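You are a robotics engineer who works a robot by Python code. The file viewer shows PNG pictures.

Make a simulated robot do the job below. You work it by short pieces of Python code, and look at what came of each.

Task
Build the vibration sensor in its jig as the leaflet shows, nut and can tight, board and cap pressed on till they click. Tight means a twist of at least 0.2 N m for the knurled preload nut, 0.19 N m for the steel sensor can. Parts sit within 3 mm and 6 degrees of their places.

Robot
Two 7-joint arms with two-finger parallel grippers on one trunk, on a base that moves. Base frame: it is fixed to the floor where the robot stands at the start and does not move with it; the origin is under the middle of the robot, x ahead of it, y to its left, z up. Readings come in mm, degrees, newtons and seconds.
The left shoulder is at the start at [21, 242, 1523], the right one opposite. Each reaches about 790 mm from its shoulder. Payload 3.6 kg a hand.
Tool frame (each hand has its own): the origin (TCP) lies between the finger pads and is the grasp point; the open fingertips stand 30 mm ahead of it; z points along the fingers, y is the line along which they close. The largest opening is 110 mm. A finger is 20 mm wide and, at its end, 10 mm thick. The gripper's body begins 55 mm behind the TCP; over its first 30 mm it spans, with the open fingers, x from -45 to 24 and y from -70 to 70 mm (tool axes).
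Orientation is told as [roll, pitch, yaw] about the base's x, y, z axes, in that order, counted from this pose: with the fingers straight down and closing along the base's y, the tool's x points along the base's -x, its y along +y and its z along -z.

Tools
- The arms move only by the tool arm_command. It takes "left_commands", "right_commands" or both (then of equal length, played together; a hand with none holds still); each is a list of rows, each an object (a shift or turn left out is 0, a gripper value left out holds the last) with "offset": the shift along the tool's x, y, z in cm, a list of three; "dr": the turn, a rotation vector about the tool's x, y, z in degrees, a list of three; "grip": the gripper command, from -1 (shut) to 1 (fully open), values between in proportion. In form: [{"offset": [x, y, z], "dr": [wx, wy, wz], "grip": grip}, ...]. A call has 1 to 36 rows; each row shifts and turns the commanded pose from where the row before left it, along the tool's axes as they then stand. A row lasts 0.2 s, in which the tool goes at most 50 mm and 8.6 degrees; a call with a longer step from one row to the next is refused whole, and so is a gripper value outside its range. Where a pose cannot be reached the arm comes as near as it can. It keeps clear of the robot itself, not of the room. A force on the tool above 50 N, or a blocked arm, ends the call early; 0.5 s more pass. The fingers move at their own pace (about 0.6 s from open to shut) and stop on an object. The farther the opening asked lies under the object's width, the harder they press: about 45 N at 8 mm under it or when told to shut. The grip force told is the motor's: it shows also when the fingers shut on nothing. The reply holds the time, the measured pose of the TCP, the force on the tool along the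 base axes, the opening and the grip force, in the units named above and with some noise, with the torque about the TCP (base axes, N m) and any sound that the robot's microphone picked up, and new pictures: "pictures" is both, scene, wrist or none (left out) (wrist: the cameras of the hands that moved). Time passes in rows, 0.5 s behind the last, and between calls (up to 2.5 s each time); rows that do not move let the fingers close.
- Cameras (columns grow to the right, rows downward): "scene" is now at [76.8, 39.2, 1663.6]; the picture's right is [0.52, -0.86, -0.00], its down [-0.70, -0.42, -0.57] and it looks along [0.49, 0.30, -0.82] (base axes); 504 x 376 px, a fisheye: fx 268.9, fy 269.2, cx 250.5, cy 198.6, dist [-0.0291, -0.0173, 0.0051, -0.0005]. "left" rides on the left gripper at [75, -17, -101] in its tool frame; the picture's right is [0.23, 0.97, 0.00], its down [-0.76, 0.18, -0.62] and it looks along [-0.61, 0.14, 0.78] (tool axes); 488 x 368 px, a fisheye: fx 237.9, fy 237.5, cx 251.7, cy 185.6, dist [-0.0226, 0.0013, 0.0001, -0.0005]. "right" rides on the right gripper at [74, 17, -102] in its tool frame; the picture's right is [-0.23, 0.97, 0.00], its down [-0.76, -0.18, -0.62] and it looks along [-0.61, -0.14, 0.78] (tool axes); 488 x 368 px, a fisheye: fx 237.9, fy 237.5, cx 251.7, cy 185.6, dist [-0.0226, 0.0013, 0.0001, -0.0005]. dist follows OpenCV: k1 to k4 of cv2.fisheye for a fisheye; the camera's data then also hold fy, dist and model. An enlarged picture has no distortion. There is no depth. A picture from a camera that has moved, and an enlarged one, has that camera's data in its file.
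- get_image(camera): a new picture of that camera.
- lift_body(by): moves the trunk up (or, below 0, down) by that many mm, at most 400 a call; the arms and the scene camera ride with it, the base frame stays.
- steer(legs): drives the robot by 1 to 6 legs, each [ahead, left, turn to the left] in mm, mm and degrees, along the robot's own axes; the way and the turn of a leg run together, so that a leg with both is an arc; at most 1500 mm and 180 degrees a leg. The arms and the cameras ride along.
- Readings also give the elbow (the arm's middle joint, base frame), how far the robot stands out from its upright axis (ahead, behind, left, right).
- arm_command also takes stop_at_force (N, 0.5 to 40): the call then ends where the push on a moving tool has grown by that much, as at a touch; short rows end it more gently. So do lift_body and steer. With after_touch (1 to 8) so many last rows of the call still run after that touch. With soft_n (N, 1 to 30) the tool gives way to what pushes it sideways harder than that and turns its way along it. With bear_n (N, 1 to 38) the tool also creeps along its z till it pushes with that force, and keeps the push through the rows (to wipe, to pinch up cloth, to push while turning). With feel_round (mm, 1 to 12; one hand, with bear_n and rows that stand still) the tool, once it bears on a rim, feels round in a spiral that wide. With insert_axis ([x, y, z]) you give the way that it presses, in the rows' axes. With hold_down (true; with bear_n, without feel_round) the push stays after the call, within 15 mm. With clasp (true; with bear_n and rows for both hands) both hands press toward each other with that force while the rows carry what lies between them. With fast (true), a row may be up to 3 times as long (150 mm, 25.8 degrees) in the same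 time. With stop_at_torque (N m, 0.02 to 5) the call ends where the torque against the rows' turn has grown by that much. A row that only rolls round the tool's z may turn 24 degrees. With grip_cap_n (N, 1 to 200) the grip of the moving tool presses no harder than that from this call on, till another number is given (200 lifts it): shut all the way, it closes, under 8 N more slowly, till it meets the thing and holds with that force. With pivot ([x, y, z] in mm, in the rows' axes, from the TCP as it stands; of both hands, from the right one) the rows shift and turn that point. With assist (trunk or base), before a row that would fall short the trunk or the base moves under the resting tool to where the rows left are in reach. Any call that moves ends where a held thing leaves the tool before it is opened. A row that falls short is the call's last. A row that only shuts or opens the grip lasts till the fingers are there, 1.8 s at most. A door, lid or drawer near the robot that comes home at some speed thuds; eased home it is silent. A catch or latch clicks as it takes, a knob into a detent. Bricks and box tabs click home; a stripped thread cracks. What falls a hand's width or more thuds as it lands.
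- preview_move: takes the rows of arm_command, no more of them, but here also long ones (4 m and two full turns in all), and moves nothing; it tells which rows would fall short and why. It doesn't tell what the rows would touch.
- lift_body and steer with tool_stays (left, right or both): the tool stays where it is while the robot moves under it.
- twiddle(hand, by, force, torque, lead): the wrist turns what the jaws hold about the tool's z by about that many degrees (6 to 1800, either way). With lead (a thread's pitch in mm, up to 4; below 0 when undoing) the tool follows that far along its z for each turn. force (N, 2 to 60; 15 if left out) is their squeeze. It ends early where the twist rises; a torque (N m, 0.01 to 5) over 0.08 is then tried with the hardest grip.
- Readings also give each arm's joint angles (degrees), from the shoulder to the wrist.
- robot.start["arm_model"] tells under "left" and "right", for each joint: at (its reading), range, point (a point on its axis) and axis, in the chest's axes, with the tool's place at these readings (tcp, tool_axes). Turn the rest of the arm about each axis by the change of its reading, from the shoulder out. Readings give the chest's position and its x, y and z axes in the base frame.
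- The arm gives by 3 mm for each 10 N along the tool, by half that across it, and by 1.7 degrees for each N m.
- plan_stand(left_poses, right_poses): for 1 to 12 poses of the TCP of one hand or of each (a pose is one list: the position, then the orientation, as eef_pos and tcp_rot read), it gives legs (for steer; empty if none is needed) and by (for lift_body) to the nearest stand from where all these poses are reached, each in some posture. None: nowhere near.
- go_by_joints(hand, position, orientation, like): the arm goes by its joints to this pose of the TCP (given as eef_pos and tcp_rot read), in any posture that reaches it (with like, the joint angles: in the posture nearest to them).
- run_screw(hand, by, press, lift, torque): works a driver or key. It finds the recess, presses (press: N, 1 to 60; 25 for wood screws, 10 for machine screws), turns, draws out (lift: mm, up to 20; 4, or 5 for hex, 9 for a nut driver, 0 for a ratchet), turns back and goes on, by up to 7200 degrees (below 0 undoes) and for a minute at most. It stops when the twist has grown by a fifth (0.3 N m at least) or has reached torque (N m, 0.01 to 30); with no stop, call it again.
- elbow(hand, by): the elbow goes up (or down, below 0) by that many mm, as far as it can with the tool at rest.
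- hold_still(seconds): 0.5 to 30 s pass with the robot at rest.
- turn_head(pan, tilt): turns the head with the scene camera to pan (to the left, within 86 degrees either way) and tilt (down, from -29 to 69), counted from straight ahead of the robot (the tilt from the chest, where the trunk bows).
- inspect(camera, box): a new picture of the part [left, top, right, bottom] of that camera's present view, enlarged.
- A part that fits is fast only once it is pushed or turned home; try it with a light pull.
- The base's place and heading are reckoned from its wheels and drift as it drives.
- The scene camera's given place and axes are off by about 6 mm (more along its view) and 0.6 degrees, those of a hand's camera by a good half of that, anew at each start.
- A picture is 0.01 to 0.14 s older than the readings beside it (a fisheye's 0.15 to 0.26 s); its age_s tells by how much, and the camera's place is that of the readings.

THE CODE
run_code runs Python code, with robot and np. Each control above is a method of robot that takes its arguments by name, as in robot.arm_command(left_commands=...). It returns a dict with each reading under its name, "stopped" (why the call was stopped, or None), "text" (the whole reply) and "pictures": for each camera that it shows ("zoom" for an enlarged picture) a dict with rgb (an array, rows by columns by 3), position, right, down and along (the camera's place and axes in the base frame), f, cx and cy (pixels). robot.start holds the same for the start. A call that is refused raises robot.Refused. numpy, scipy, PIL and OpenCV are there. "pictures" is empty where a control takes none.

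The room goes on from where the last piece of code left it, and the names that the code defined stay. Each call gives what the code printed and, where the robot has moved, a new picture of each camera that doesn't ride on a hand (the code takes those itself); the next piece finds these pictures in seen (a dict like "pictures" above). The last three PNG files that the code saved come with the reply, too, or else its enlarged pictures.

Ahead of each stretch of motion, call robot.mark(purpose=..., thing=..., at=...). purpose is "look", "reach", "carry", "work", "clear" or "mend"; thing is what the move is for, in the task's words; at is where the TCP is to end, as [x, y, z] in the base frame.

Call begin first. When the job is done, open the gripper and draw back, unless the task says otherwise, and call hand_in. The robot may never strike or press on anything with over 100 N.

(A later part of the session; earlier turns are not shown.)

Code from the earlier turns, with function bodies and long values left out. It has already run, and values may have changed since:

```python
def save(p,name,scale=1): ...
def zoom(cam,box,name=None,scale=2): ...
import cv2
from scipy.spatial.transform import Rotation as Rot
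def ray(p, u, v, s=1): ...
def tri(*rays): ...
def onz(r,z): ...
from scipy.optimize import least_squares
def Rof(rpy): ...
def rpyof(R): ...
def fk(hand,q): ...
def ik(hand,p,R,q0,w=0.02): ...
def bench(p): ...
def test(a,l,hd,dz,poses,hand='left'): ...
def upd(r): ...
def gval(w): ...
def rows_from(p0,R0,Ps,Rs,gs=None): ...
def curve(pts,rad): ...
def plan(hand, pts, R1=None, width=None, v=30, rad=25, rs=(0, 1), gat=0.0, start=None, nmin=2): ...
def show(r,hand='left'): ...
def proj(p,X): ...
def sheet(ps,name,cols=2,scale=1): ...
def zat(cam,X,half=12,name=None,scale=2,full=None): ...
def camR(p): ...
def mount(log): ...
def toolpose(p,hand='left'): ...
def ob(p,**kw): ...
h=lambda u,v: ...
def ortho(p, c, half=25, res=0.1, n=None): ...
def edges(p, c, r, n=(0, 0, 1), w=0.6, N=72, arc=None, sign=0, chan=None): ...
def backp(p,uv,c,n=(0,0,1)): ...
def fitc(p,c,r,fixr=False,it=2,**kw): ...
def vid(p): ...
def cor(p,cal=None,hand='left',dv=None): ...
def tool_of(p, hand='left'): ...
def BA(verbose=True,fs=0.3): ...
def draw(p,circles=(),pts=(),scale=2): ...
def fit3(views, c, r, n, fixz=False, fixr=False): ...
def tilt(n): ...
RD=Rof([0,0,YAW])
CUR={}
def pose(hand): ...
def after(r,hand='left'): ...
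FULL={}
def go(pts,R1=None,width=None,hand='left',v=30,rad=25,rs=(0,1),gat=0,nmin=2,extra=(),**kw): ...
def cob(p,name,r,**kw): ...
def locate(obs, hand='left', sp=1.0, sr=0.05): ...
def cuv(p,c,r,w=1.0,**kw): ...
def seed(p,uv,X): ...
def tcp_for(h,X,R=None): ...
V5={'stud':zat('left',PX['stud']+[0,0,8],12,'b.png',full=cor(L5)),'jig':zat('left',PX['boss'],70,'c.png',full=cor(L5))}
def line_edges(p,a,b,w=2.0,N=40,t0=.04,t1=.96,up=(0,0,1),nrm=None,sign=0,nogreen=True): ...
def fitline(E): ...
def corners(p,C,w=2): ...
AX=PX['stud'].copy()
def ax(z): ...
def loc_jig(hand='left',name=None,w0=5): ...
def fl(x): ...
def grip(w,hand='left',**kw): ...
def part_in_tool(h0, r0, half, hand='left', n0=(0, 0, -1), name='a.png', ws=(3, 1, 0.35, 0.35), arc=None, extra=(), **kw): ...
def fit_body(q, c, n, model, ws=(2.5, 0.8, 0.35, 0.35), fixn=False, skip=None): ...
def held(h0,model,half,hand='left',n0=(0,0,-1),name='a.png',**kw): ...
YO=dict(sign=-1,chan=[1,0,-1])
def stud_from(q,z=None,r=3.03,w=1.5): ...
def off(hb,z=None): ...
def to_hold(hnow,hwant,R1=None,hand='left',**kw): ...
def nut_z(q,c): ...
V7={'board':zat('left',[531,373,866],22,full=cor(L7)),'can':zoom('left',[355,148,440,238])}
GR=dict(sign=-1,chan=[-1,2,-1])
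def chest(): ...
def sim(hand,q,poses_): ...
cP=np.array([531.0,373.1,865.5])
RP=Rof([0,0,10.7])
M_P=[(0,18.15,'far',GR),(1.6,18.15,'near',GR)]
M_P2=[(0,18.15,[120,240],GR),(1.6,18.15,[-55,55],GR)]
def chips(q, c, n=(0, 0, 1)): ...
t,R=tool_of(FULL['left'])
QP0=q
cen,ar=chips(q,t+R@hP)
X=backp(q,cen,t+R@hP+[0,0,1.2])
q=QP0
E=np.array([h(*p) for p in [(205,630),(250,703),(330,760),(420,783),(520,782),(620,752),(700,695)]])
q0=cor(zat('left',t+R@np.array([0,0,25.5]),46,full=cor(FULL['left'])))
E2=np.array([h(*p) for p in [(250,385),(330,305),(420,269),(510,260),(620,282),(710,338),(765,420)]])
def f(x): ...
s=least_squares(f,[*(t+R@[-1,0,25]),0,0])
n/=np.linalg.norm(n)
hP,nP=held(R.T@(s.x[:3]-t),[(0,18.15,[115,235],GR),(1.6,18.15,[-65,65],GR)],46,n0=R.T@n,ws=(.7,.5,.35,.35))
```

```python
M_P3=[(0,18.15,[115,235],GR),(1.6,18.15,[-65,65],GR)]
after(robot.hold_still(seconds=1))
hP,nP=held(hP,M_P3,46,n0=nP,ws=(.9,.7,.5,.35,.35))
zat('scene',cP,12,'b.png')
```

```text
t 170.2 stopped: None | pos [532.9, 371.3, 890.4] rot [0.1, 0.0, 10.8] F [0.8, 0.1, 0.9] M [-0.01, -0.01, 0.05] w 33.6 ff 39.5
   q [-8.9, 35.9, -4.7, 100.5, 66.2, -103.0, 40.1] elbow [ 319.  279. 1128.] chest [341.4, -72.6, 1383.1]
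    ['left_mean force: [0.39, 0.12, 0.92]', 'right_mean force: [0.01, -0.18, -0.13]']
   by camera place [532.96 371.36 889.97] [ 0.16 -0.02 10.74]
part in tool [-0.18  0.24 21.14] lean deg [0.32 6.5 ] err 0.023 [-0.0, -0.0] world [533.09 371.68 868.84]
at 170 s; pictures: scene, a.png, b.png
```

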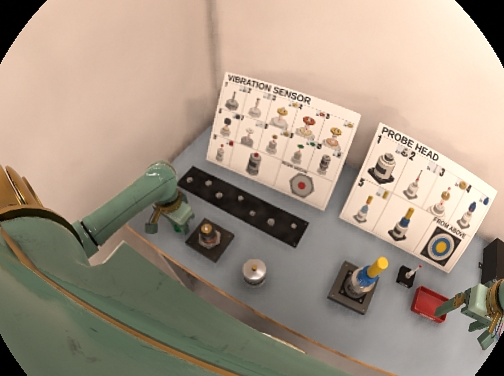

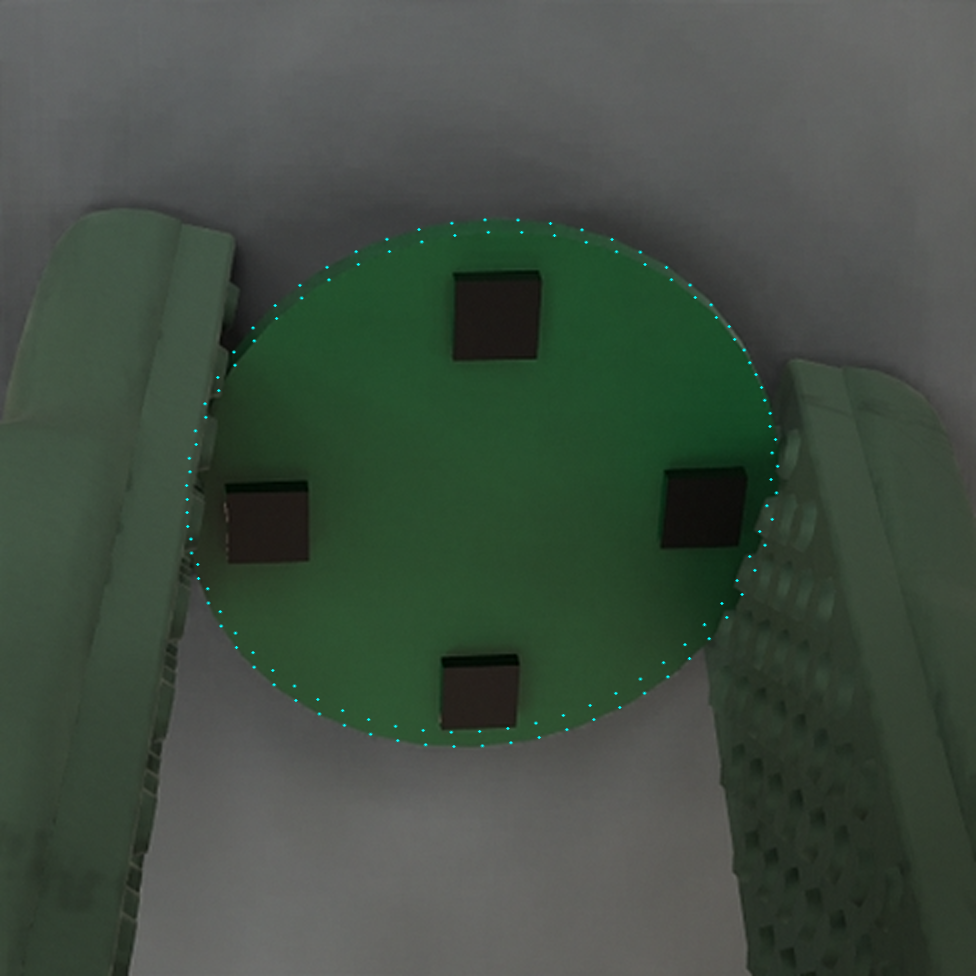

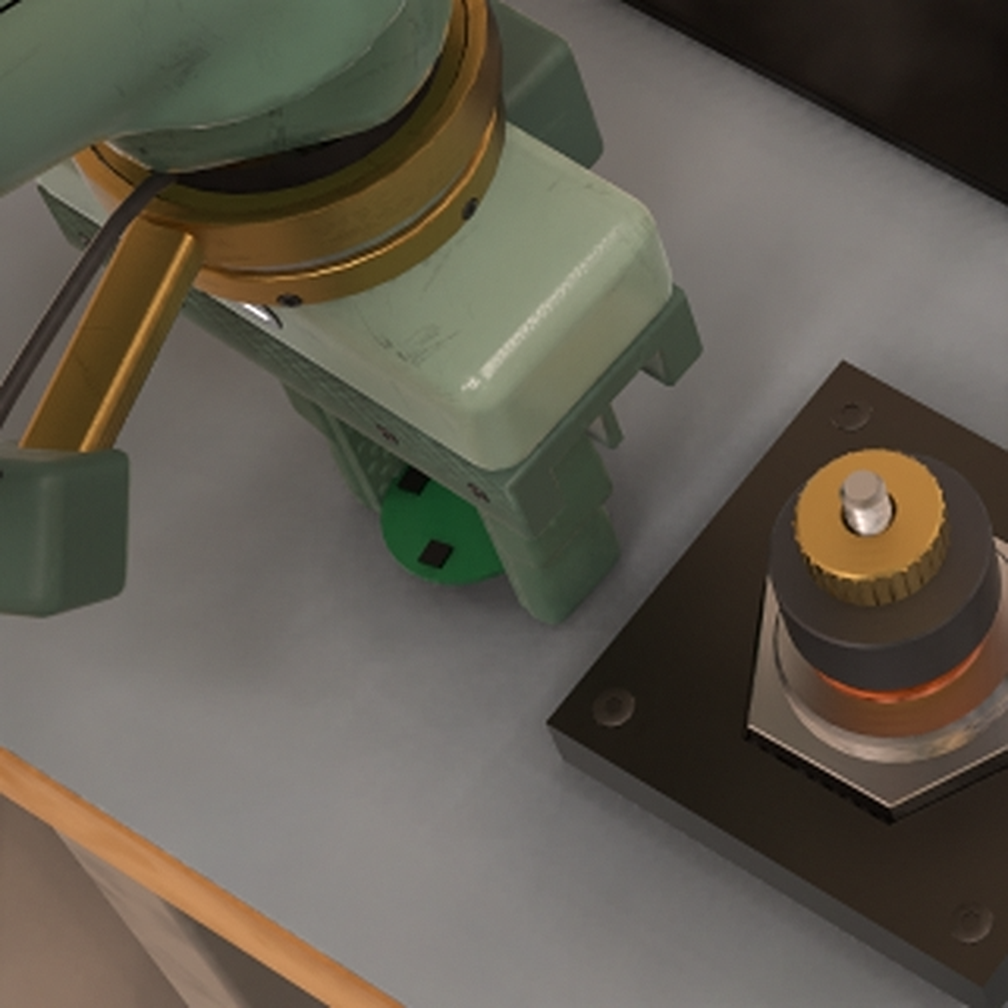

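```python
def level_R(nt,yaw):
    R=Rof([0,0,yaw]); return Rot.align_vectors([[0,0,1]],[R@nt])[0].as_matrix()@R
RPp=level_R(nP,0); print(rpyof(RPp))
R=CUR['left'][1]; t=CUR['left'][0]+[-1.8,1,0]; CUR['left']=(t,R)
hPb=hP-9.5*nP; T=tcp_for(hPb,AX+[0,0,4.5],RPp)
robot.mark(purpose='carry',thing='board',at=fl(tcp_for(hPb,AX,RPp)))
r=go([t+[0,0,80],(T+t)/2*[1,1,0]+[0,0,T[2]+14],T+[0,0,12],T],RPp,rad=30,v=26,rs=(.2,.85))
loc_jig()
hP,nP=held(hP,M_P3,46,n0=nP,ws=(.7,.5,.35,.35)); hPb=hP-9.5*nP; d=off(hPb,AX[2]); print(tilt(CUR['left'][1]@nP))
zat('scene',AX,12,'b.png')
```

```text
[6.5  0.32 0.02]
t 172.9 stopped: None | pos [568.1, 278.9, 974.9] rot [6.2, 0.1, -0.2] F [0.0, -0.3, -0.4] M [0.0, 0.02, 0.01] w 33.6 ff 38.5
   q [1.6, 35.5, -20.4, 119.5, 76.9, -133.0, 67.6] elbow [ 360.  271. 1121.] chest [341.2, -72.5, 1382.8]
    ["left joints allow a turn about the tool's z of: [240.0, -140.0]"]
   by camera place [568.06 278.51 974.99] [ 6.38  0.11 -0.3 ]
jig fit: shift [-1.5   0.36  1.1  -0.01  0.02 -0.07] n [60, 56, 2, 60] p80 0.12 tool [566.57 278.77 976.06] [ 6.37  0.13 -0.36]
part in tool [-0.15  0.25 21.1 ] lean deg [0.24 6.52] err 0.021 [-0.01, -0.0] world [566.69 281.36 955.12]
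OFFSET from axis / height [-0.77 -1.09  6.68]
(0.2, 127.1)
at 173 s; pictures: scene, a.png, b.png
```

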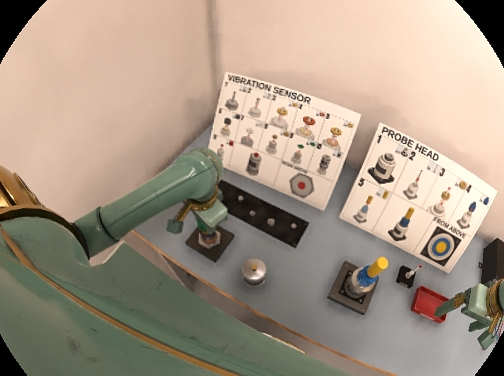

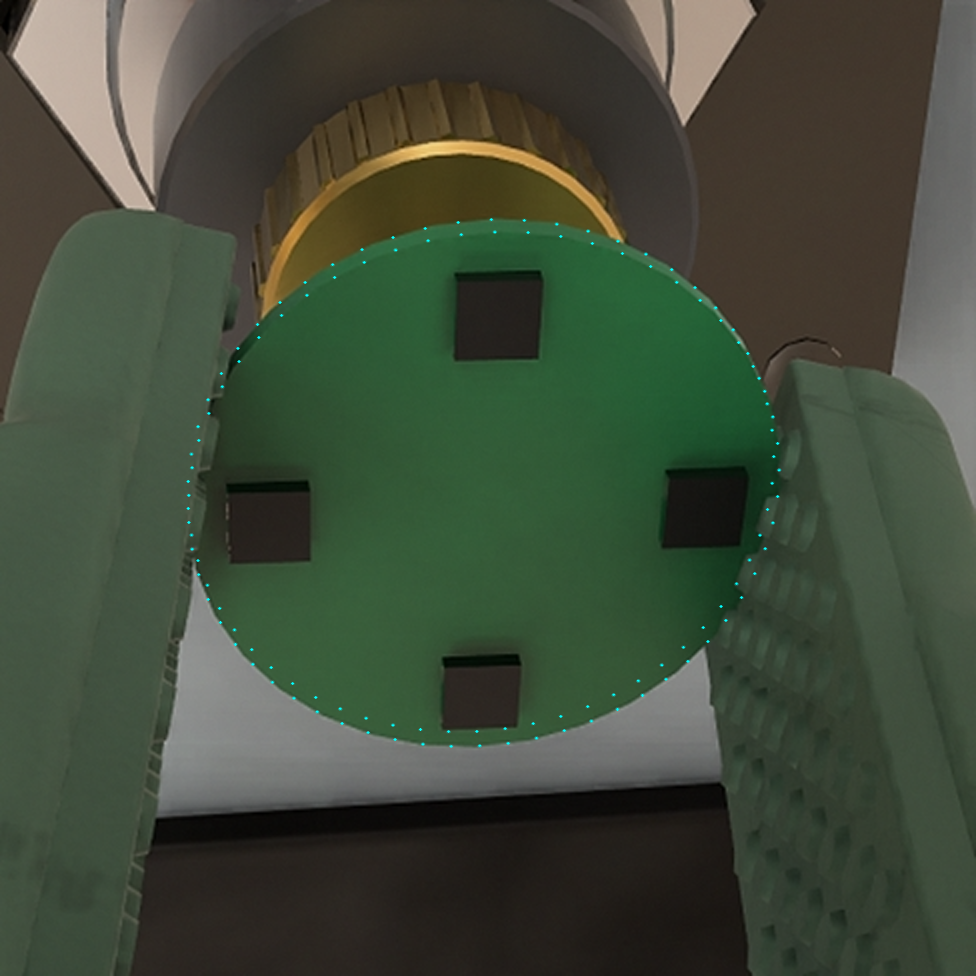

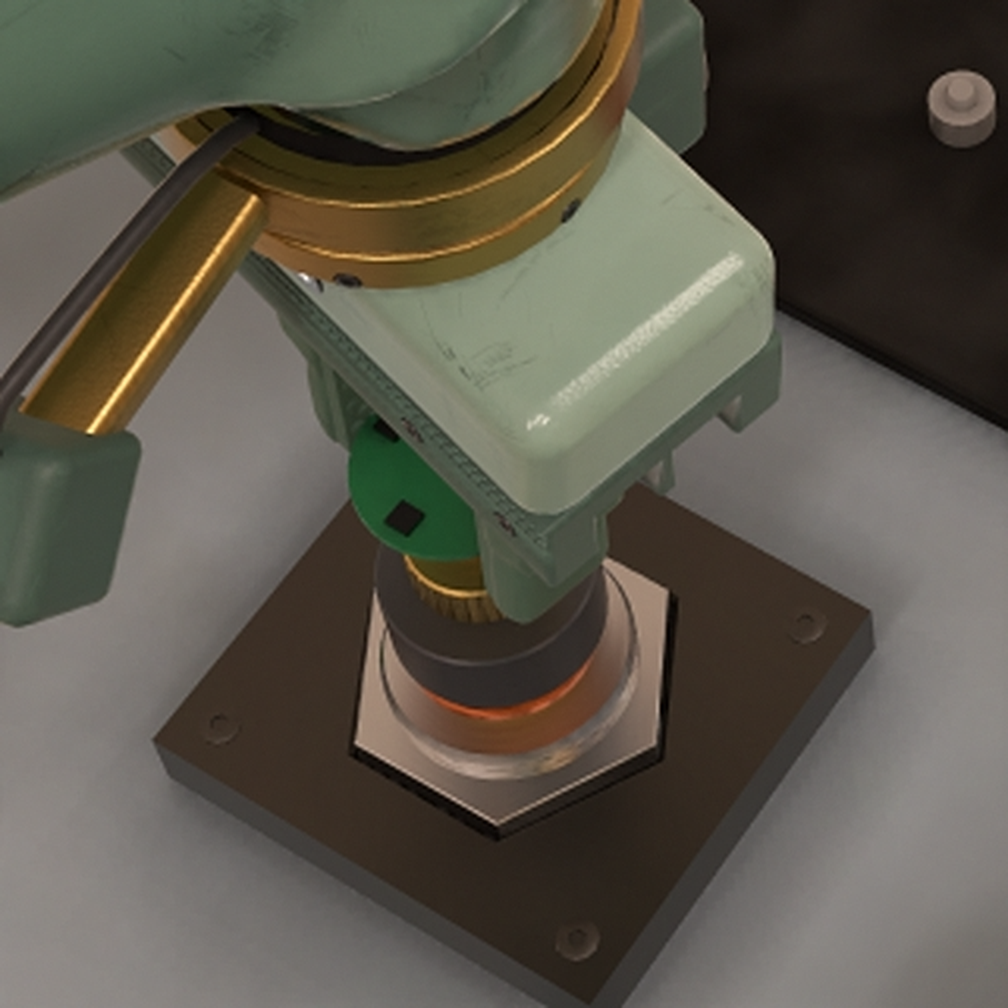

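```python
def nut_check():
    q=cor(zat('left',ax(925),36,full=cor(FULL['left']))); d=q['position']-ax(928); az=np.degrees(np.arctan2(d[1],d[0]))
    e=fitc(q,ax(928.45),13.1,fixr=True,w=.45,arc=[az-45,az+45],N=180,sign=-1)[0]-ax(928.45); print('nut rim minus axis',e)
    save(draw(q,[(ax(928.45),13.1)]),'b.png'); return e
nut_check()
r=go([tcp_for(hPb,ax(AX[2]+2.5),RPp)],RPp,v=3)
loc_jig(name='a.png'); d=off(hPb,AX[2]); nut_check()
```

```text
nut rim minus axis [ 0.09 -0.31  0.  ]
t 173.7 stopped: None | pos [568.8, 280.7, 971.1] rot [6.7, 0.4, 0.4] F [0.1, 0.2, 0.0] M [0.07, -0.01, -0.02] w 33.6 ff 38.8
   q [1.9, 35.2, -20.7, 118.6, 76.2, -132.7, 67.5] elbow [ 365.  267. 1120.] chest [341.4, -72.6, 1382.8]
    ["left joints allow a turn about the tool's z of: [240.0, -140.0]"]
   by camera place [570.22 279.97 970.42] [6.64 0.42 0.33]
jig fit: shift [-2.51 -0.04 -0.67 -0.01  0.03 -0.18] n [60, 54, 5, 60] p80 0.13 tool [567.74 279.69 969.71] [6.63 0.45 0.15]
OFFSET from axis / height [ 0.21 -0.03  0.33]
nut rim minus axis [ 0.03 -0.33  0.  ]
at 174 s; pictures: scene, a.png, b.png
```

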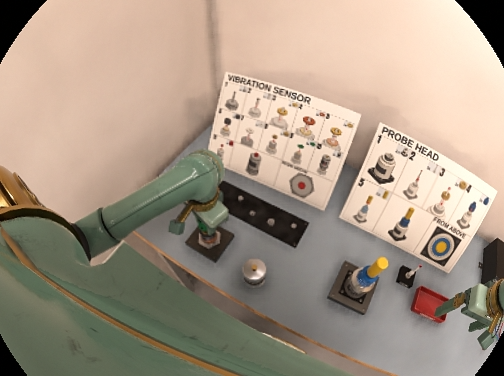

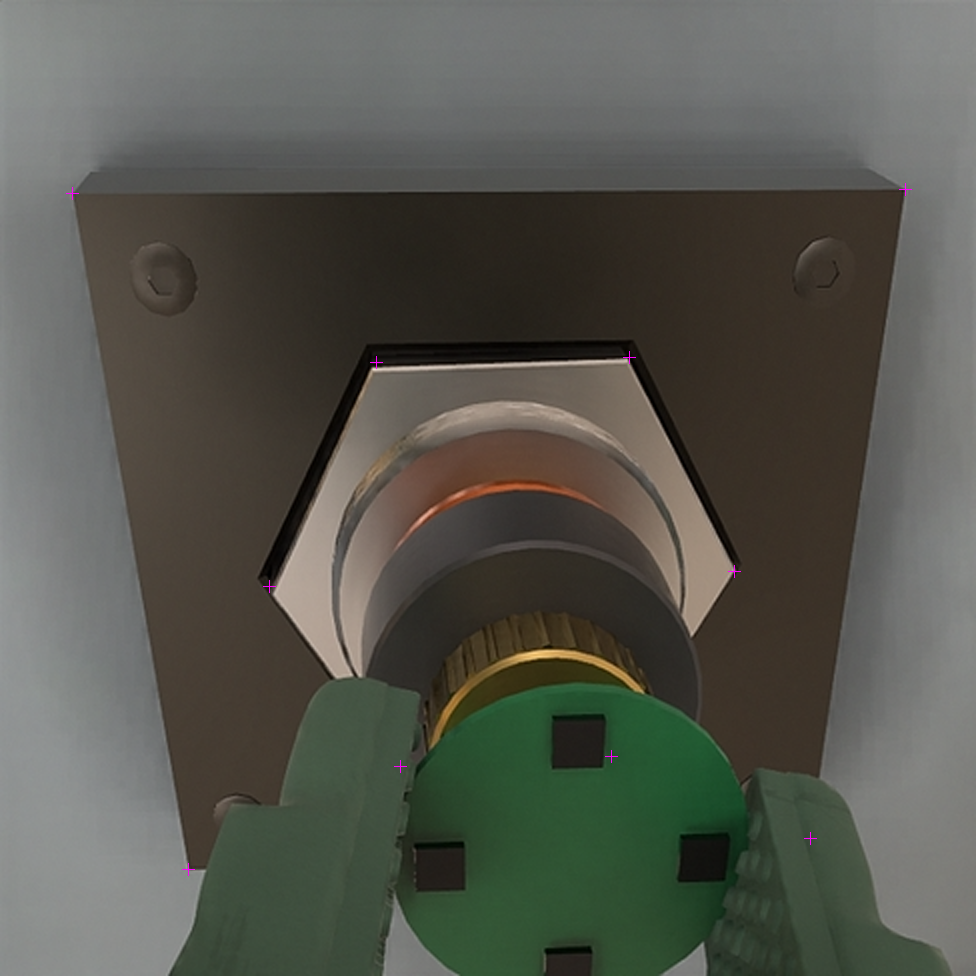

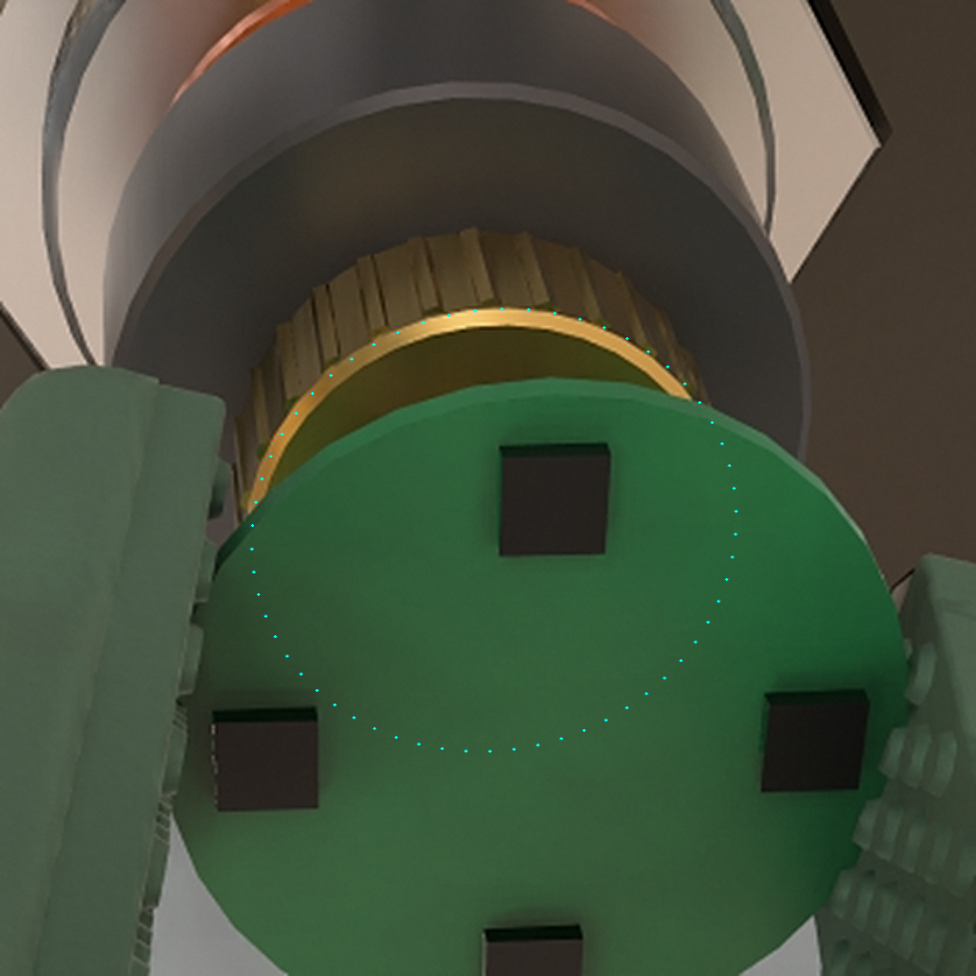

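```python
robot.mark(purpose='work',thing='board',at=fl(tcp_for(hPb,ax(AX[2]-7),RPp)))
def push(dz,step,force,dxy=(0,0),hand='left',**kw):
    t,R=CUR[hand]; n=int(np.ceil(abs(dz)/step))
    Ps=[t+[dxy[0],dxy[1],-dz*(i+1)/n] for i in range(n)]
    return after(robot.arm_command(**{hand+'_commands':rows_from(t,R,Ps,[R]*n)},stop_at_force=force,**kw),hand)
push(11,1.0,8,dxy=(-0.2,-0.15))
loc_jig()
hP,nP=held(hP,M_P3,46,n0=nP,ws=(.9,.7,.5,.35,.35)); hPb=hP-9.5*nP; d=off(hPb,AX[2]); print(tilt(CUR['left'][1]@nP))
```

```text
t 176.6 stopped: stopped in row 11 (left hand): the force on the tool changed by as much as was asked; the commanded pose now lies on the row's line, as far along as the tool got | pos [569.1, 280.2, 962.7] rot [6.6, 0.4, 0.4] F [-0.3, 1.2, 1.9] M [-0.02, -0.03, 0.0] w 33.6 ff 39.4
   q [1.4, 34.9, -20.9, 117.5, 73.8, -130.3, 65.5] elbow [ 364.  267. 1118.] chest [341.1, -72.7, 1382.7]
    ["left joints allow a turn about the tool's z of: [240.0, -140.0]", 'heard: snap', "stopped in row 11 (left hand): the force on the tool changed by as much as was asked; the commanded pose now lies on the row's line, as far along as the tool got"]
   by camera place [568.35 279.5  963.23] [6.65 0.41 0.27]
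jig fit: shift [-0.71  0.04 -1.66 -0.04 -0.01 -0.07] n [60, 52, 4, 60] p80 0.14 tool [567.7  279.38 961.56] [6.61 0.4  0.2 ]
part in tool [-0.17  0.25 21.17] lean deg [0.4  6.59] err 0.022 [0.0, 0.0] world [567.72 282.07 940.56]
OFFSET from axis / height [ 0.24 -0.35 -7.88]
(0.0, -104.0)
at 177 s; pictures: scene, a.png
```

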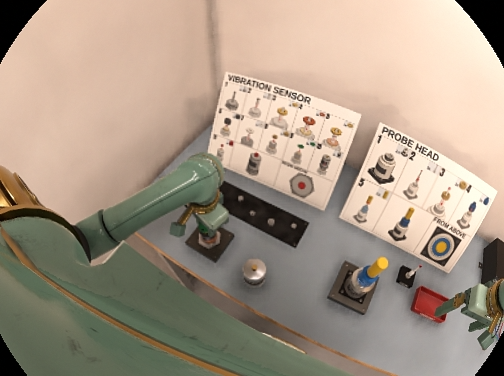

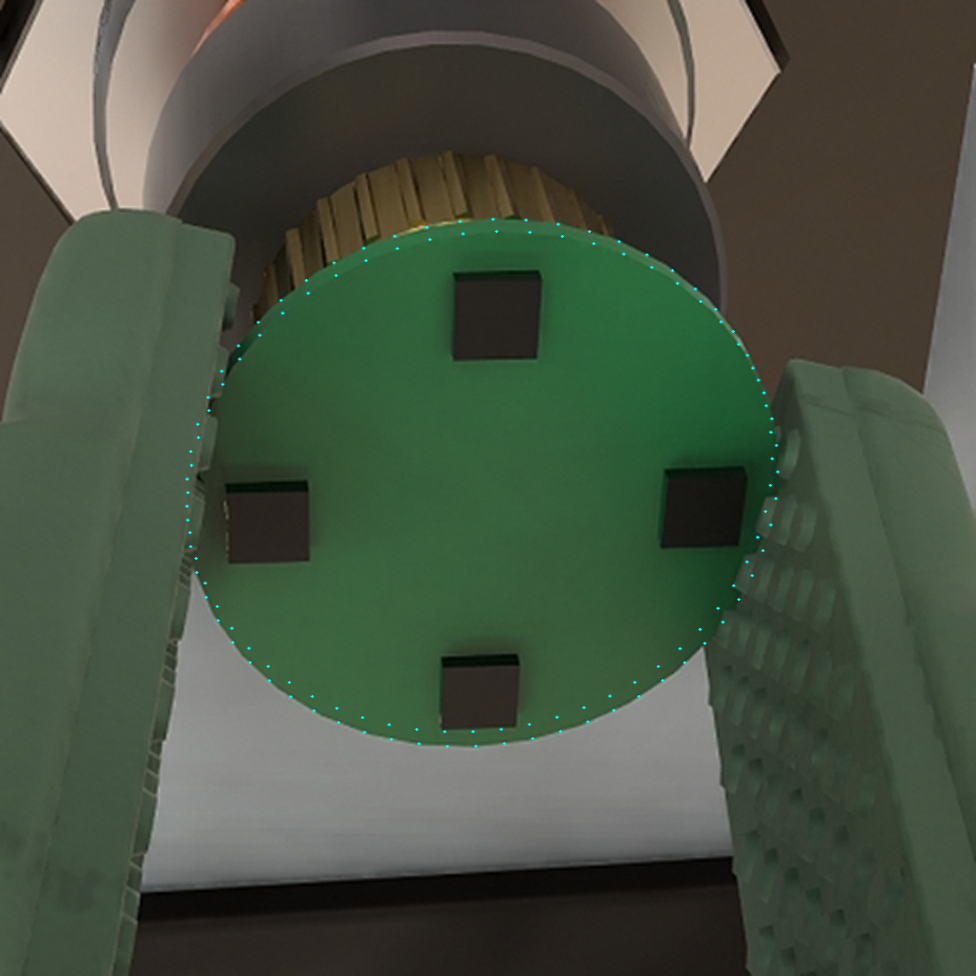

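```python
push(-4,0.5,4)
loc_jig()
hP,nP=held(hP,M_P3,46,n0=nP,ws=(.9,.7,.5,.35,.35)); hPb=hP-9.5*nP; d=off(hPb,AX[2])
# can geometry from the earlier views
ct=np.array([573.06,119.99,944.32])
def cz(z): return np.array([ct[0],ct[1],z])
cs=[(cz(944.3),5.5),(cz(931),6,None,(255,0,0)),(cz(930),26),(cz(927),27,None,(255,0,0)),(cz(868),27.5),(cz(856),27.5,None,(255,0,0))]
sheet([draw(cor(V7['can']),cs),draw(cor(V5['cantop']),cs)],'b.png')
```

```text
t 178.2 stopped: stopped in row 5 (left hand): the force on the tool changed by as much as was asked; the commanded pose now lies on the row's line, as far along as the tool got | pos [569.1, 280.2, 962.7] rot [6.5, 0.4, 0.4] F [-2.0, 0.0, 0.0] M [0.01, -0.05, -0.03] w 33.6 ff 38.9
   q [1.3, 34.9, -21.0, 117.5, 73.8, -130.2, 65.5] elbow [ 363.  265. 1121.] chest [341.3, -72.4, 1382.8]
    ["left joints allow a turn about the tool's z of: [240.0, -140.0]", "stopped in row 5 (left hand): the force on the tool changed by as much as was asked; the commanded pose now lies on the row's line, as far along as the tool got"]
   by camera place [568.38 279.5  963.22] [6.6  0.4  0.26]
jig fit: shift [-0.79  0.08 -1.74 -0.   -0.05 -0.09] n [60, 52, 6, 60] p80 0.13 tool [567.74 279.47 961.55] [6.6  0.35 0.16]
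part in tool [-0.1   0.23 21.04] lean deg [0.29 6.57] err 0.021 [-0.0, -0.0] world [567.7  282.12 940.67]
OFFSET from axis / height [ 0.21 -0.3  -7.77]
at 178 s; pictures: scene, a.png, b.png
```

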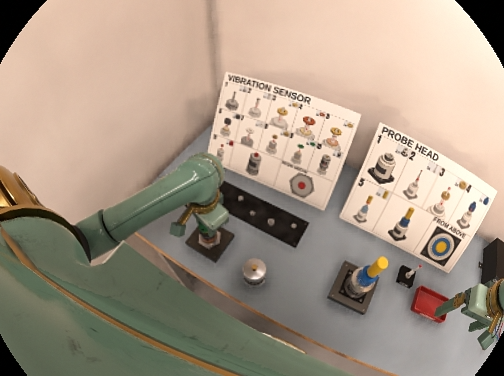

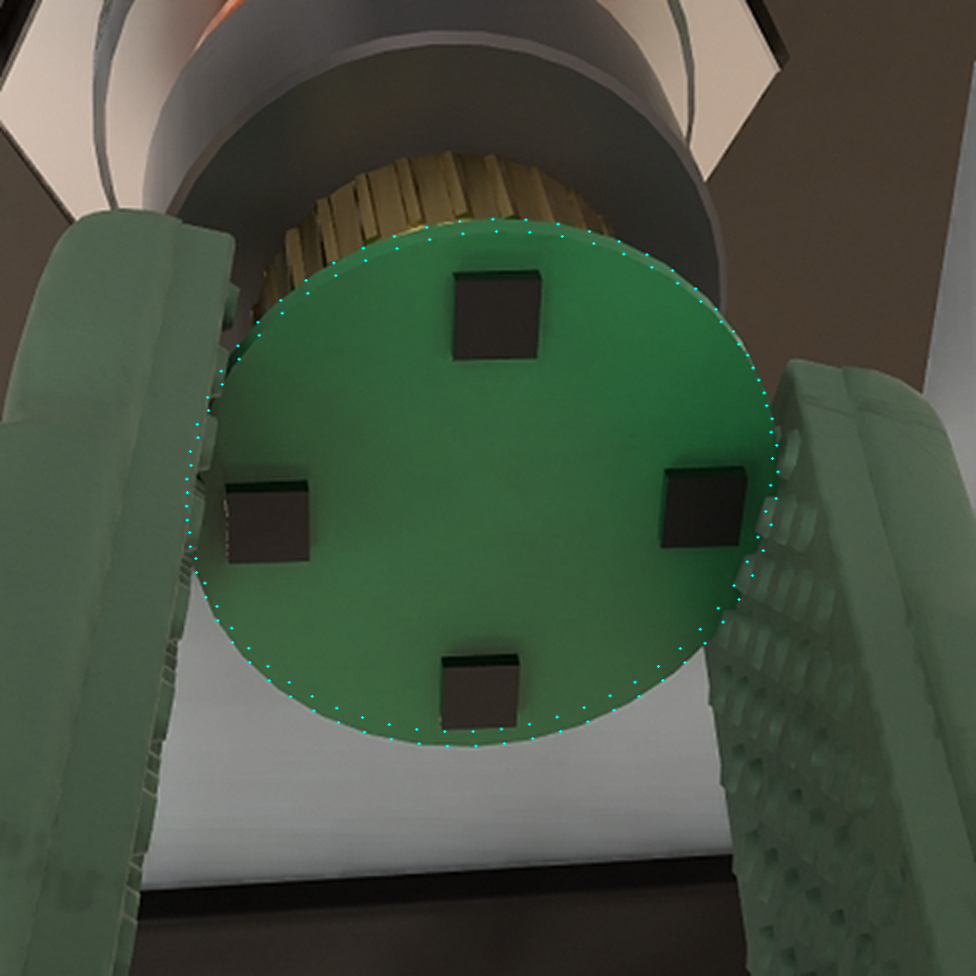

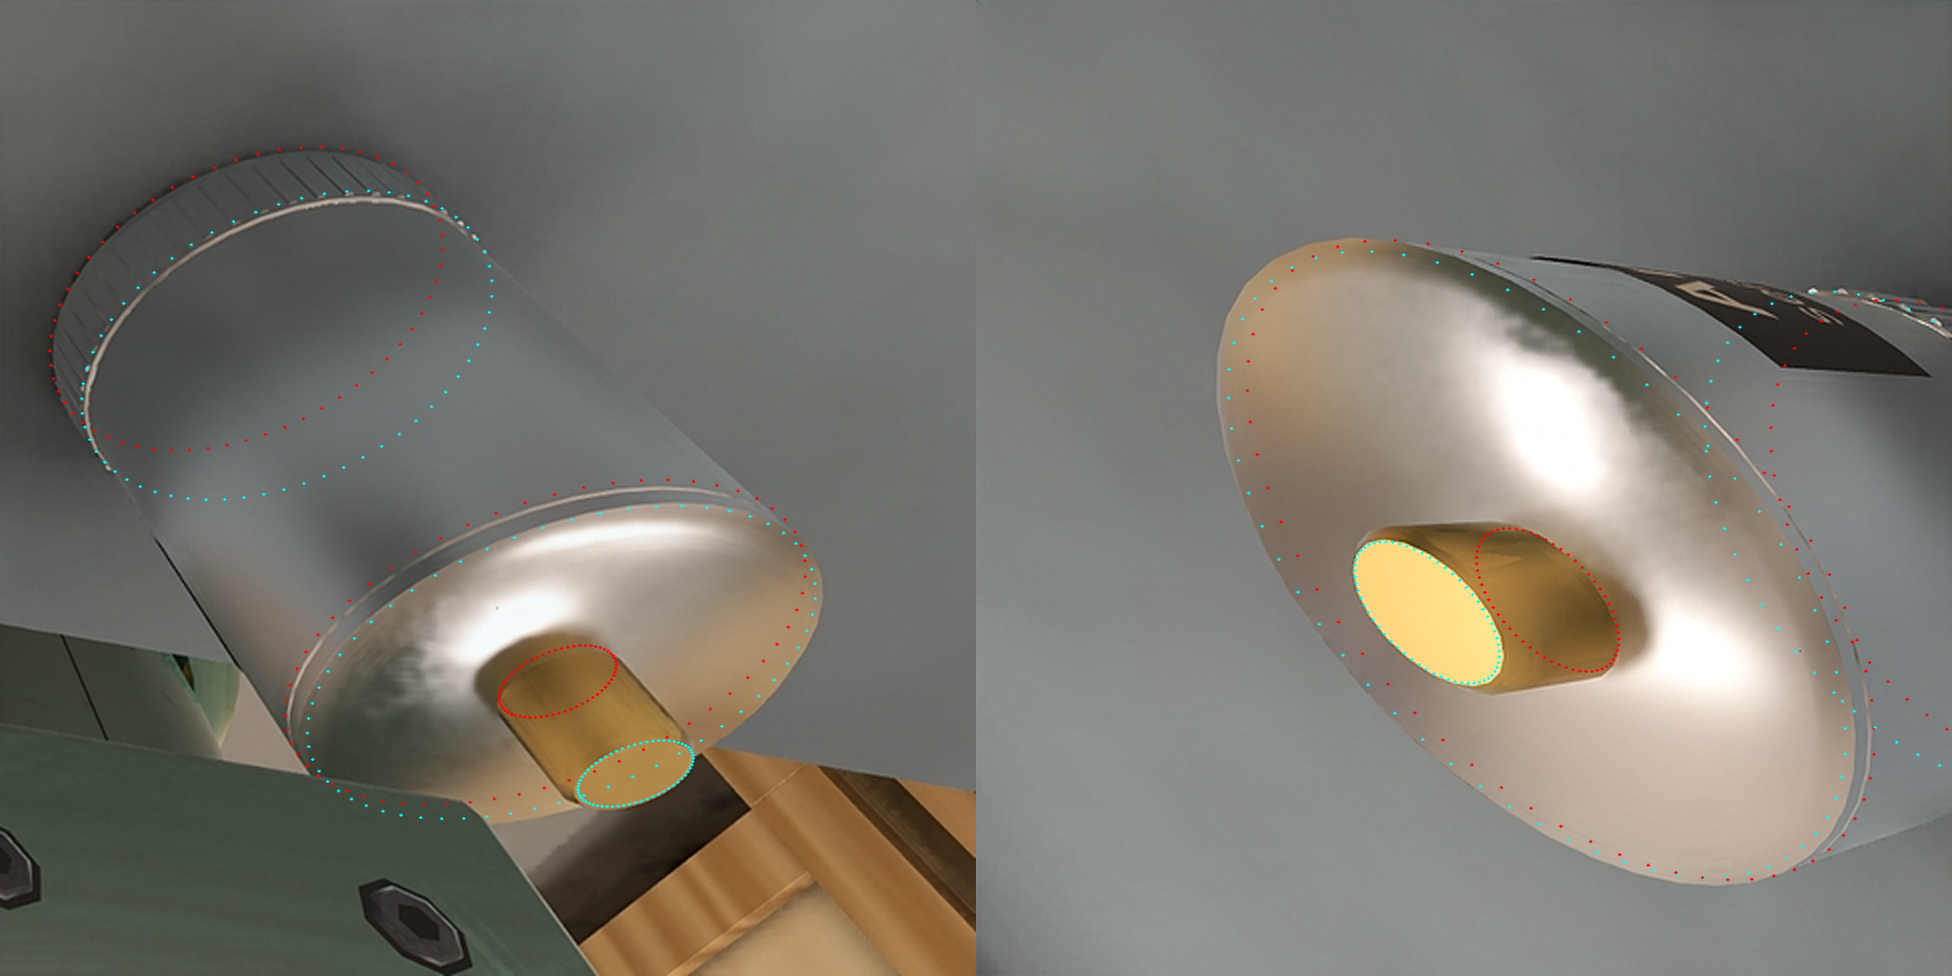

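```python
robot.mark(purpose='clear',thing='board',at=fl(CUR['left'][0]))
grip(68); loc_jig()
t,R=CUR['left']; hh,nn=held(hP,M_P3,46,n0=nP,ws=(1.5,.7,.5,.35,.35),name='b.png'); print('board free',t+R@hh,tilt(R@nn)); AX[:2]=(t+R@hh)[:2]
gC=cz(926)
robot.mark(purpose='reach',thing='steel sensor can',at=fl(gC))
r=go([[t[0],t[1],998],cz(998),cz(968)],RD,v=32,rad=22,rs=(.1,.8))
M_C=[(0,5.5,'all',YO),(13.7,26.6,'far',None),(13.7,26.6,'near',None)]
t,R=tool_of(FULL['left'])
zat('left',cz(915),75,'c.png',full=cor(FULL['left']))
hC,nC=held(R.T@(ct-t),M_C[:1],20,fixn=True,ws=(3,.6,.35,.35))
```

```text
t 178.7 stopped: None | pos [569.5, 280.3, 962.4] rot [6.5, 0.4, 0.4] F [-0.7, 0.4, 0.4] M [-0.02, -0.03, 0.0] w 67.7 ff 0.0
   q [1.4, 34.9, -21.0, 117.4, 73.7, -130.1, 65.4] elbow [ 361.  267. 1121.] chest [341.5, -72.5, 1382.8]
    ['left_mean force: [-0.14, 0.13, -0.08]', 'right_mean force: [-0.08, -0.21, -0.02]', "left joints allow a turn about the tool's z of: [240.0, -140.0]"]
   by camera place [568.81 279.5  962.94] [6.61 0.39 0.25]
jig fit: shift [-0.65  0.29 -1.58 -0.04  0.01 -0.05] n [60, 60, 26, 38] p80 0.14 tool [568.18 279.65 961.33] [6.57 0.4  0.19]
part in tool [ 0.35  0.16 20.8 ] lean deg [0.45 6.53] err 0.023 [-0.0, -0.01] world [567.68 282.19 940.69]
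board free [567.68 282.19 940.69] (0.1, -144.9)
t 181.2 stopped: None | pos [574.4, 119.6, 968.9] rot [-0.1, 0.1, 12.7] F [-1.0, -0.2, 0.0] M [-0.06, 0.0, 0.01] w 67.7 ff 0.1
   q [14.2, 27.3, -48.1, 120.1, 78.3, -133.9, 106.0] elbow [ 415.  219. 1106.] chest [341.4, -72.6, 1382.7]
    ["left joints allow a turn about the tool's z of: [280.0, -90.0]"]
   by camera place [573.29 119.09 970.05] [-0.09 -0.06 12.74]
part in tool [12.48 -0.86  5.15] lean deg [ 0. -0.] err 0.045 [0.0] world [561.32 115.49 964.89]
at 181 s; pictures: scene, b.png, c.png, a.png
```

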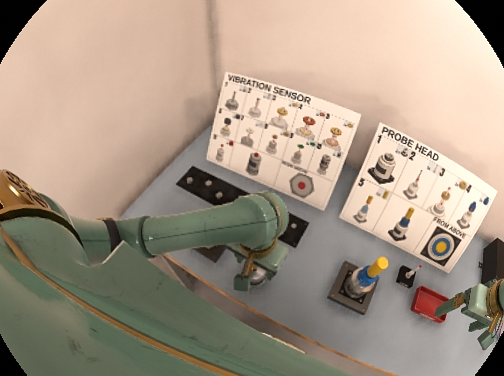

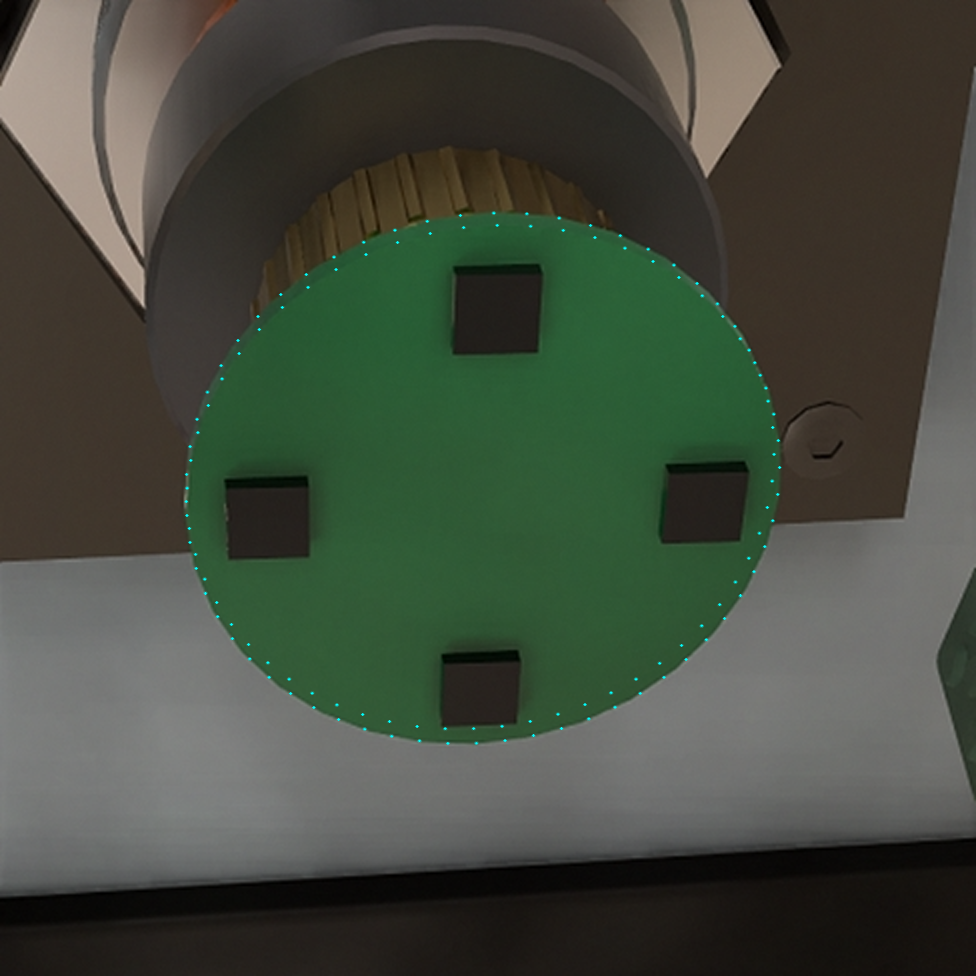

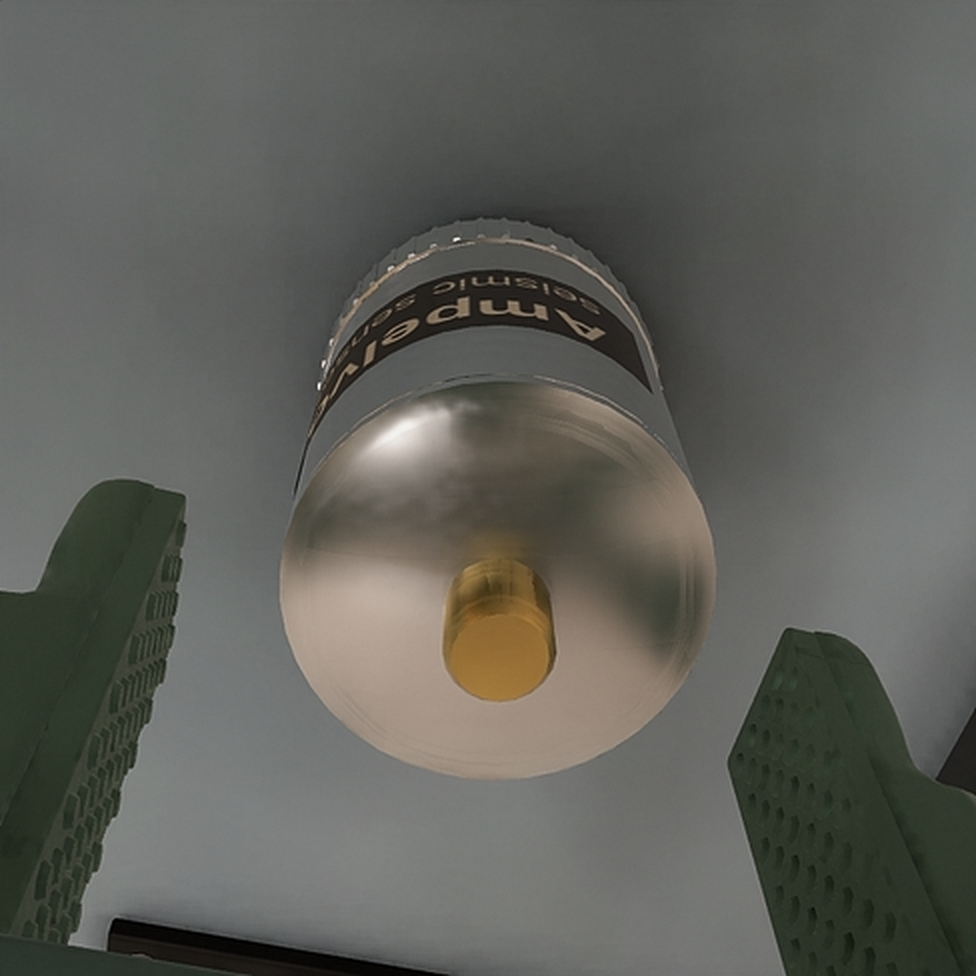

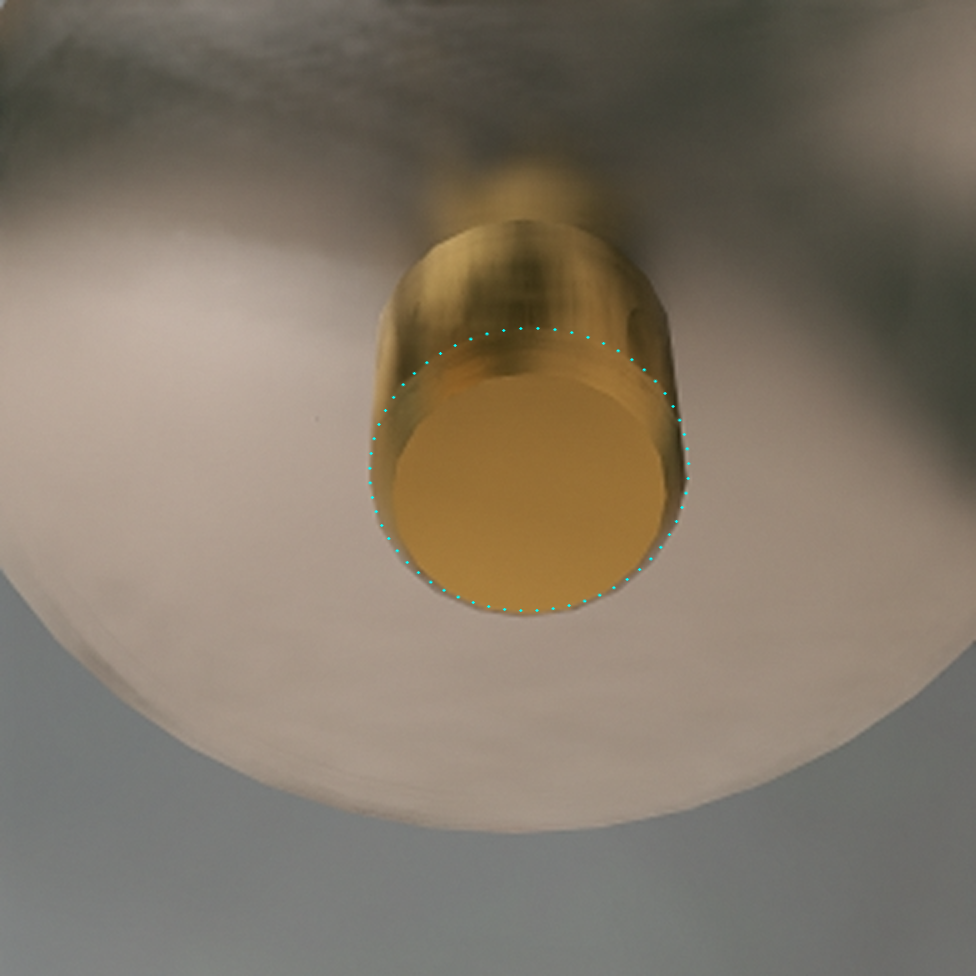

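```python
WB=dict(sign=-1,chan=[1,0,-1])
views=[]
for p in (V7['can'],V5['cantop']):
    q=cor(p); d=q['position']-ct; az=np.degrees(np.arctan2(d[1],d[0]))
    views.append((q,edges(q,cz(930.6),26.5,w=1.2,**WB)))
c,rr,n,e=fit3(views,cz(930.6),26.5,[0,0,1]); print('rim',c,rr,tilt(n),e)
views=[(cor(p),edges(cor(p),ct,5.5,w=.4,sign=-1)) for p in (V7['can'],V5['cantop'])]
print('tip',fit3(views,ct,5.5,[0,0,1]))
t,R=tool_of(FULL['left']); q=cor(zat('left',cz(915),75,full=cor(FULL['left'])))
c0=backp(q,h(499,657),ct)[0]; print('tip on its plane, in tool',R.T@(c0-t))
print(fitc(q,c0-[0,0,13.7],26.5,w=1,arc=[-70,120],**WB))
save(draw(q,[(c0,5.5),(c0-[0,0,13.7],26.5),(c0-[0,0,75.3],27.3),(c0-[0,0,87.8],27.5)]),'a.png')
```

```text
rim [572.86 120.4  930.46] 26.753371250895732 (0.1, 79.4) 0.03512930671247716
tip (array([572.91, 120.33, 944.55]), np.float64(5.63411452842046), array([-0.,  0.,  1.]), 0.024523365726071056)
tip on its plane, in tool [ 0.58  2.55 25.72]
(array([572.12, 121.33, 930.62]), np.float64(26.47754224531493), 0.03175331883286603, 39)
at 181 s; pictures: a.png
```

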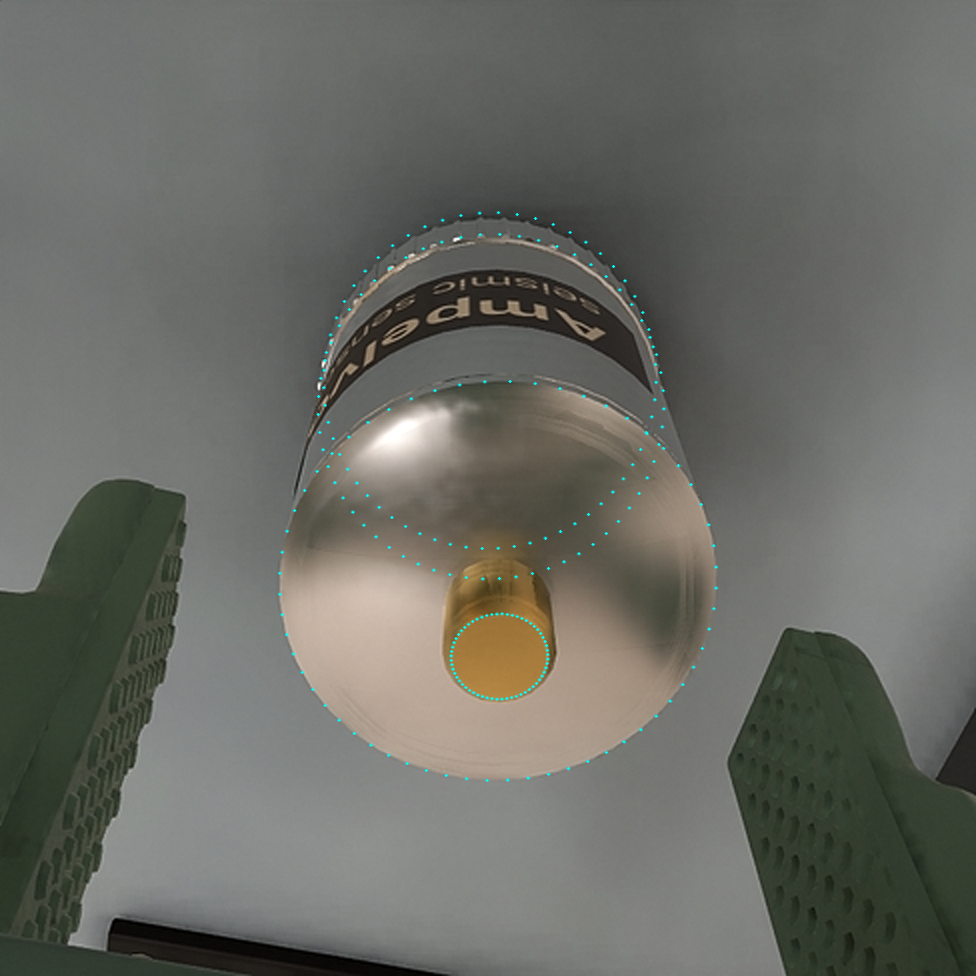

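```python
M_C=[(0,26.75,'far',WB),(0,26.75,'near',None),(-14.05,5.63,'near',None)]
hC,nC=held([-0.2,2.75,41],M_C,62,fixn=True,ws=(.9,.5,.35,.35),name=None)
to_hold(hC,[0,0,3],v=12)
hC,nC=held([0,0,3],M_C,72,fixn=True,ws=(3,.7,.35,.35),name='b.png')
```

```text
part in tool [-0.25  2.8  41.28] lean deg [ 0. -0.] err 0.035 [-0.01, 0.01, -0.05] world [572.98 121.81 928.76]
t 182.5 stopped: None | pos [573.5, 122.9, 930.6] rot [-0.1, 0.0, 12.7] F [-1.0, 0.2, 0.3] M [0.01, 0.0, 0.02] w 67.7 ff 0.1
   q [11.7, 27.2, -48.6, 114.3, 68.2, -122.8, 96.2] elbow [ 405.  220. 1103.] chest [341.4, -72.6, 1382.7]
    ["left joints allow a turn about the tool's z of: [280.0, -100.0]"]
   by camera place [573.8  122.37 931.42] [-0.03 -0.1  12.8 ]
part in tool [-0.21 -0.09  2.3 ] lean deg [ 0. -0.] err 0.034 [-0.02, 0.02, -0.09] world [574.03 122.33 929.12]
at 183 s; pictures: scene, b.png
```

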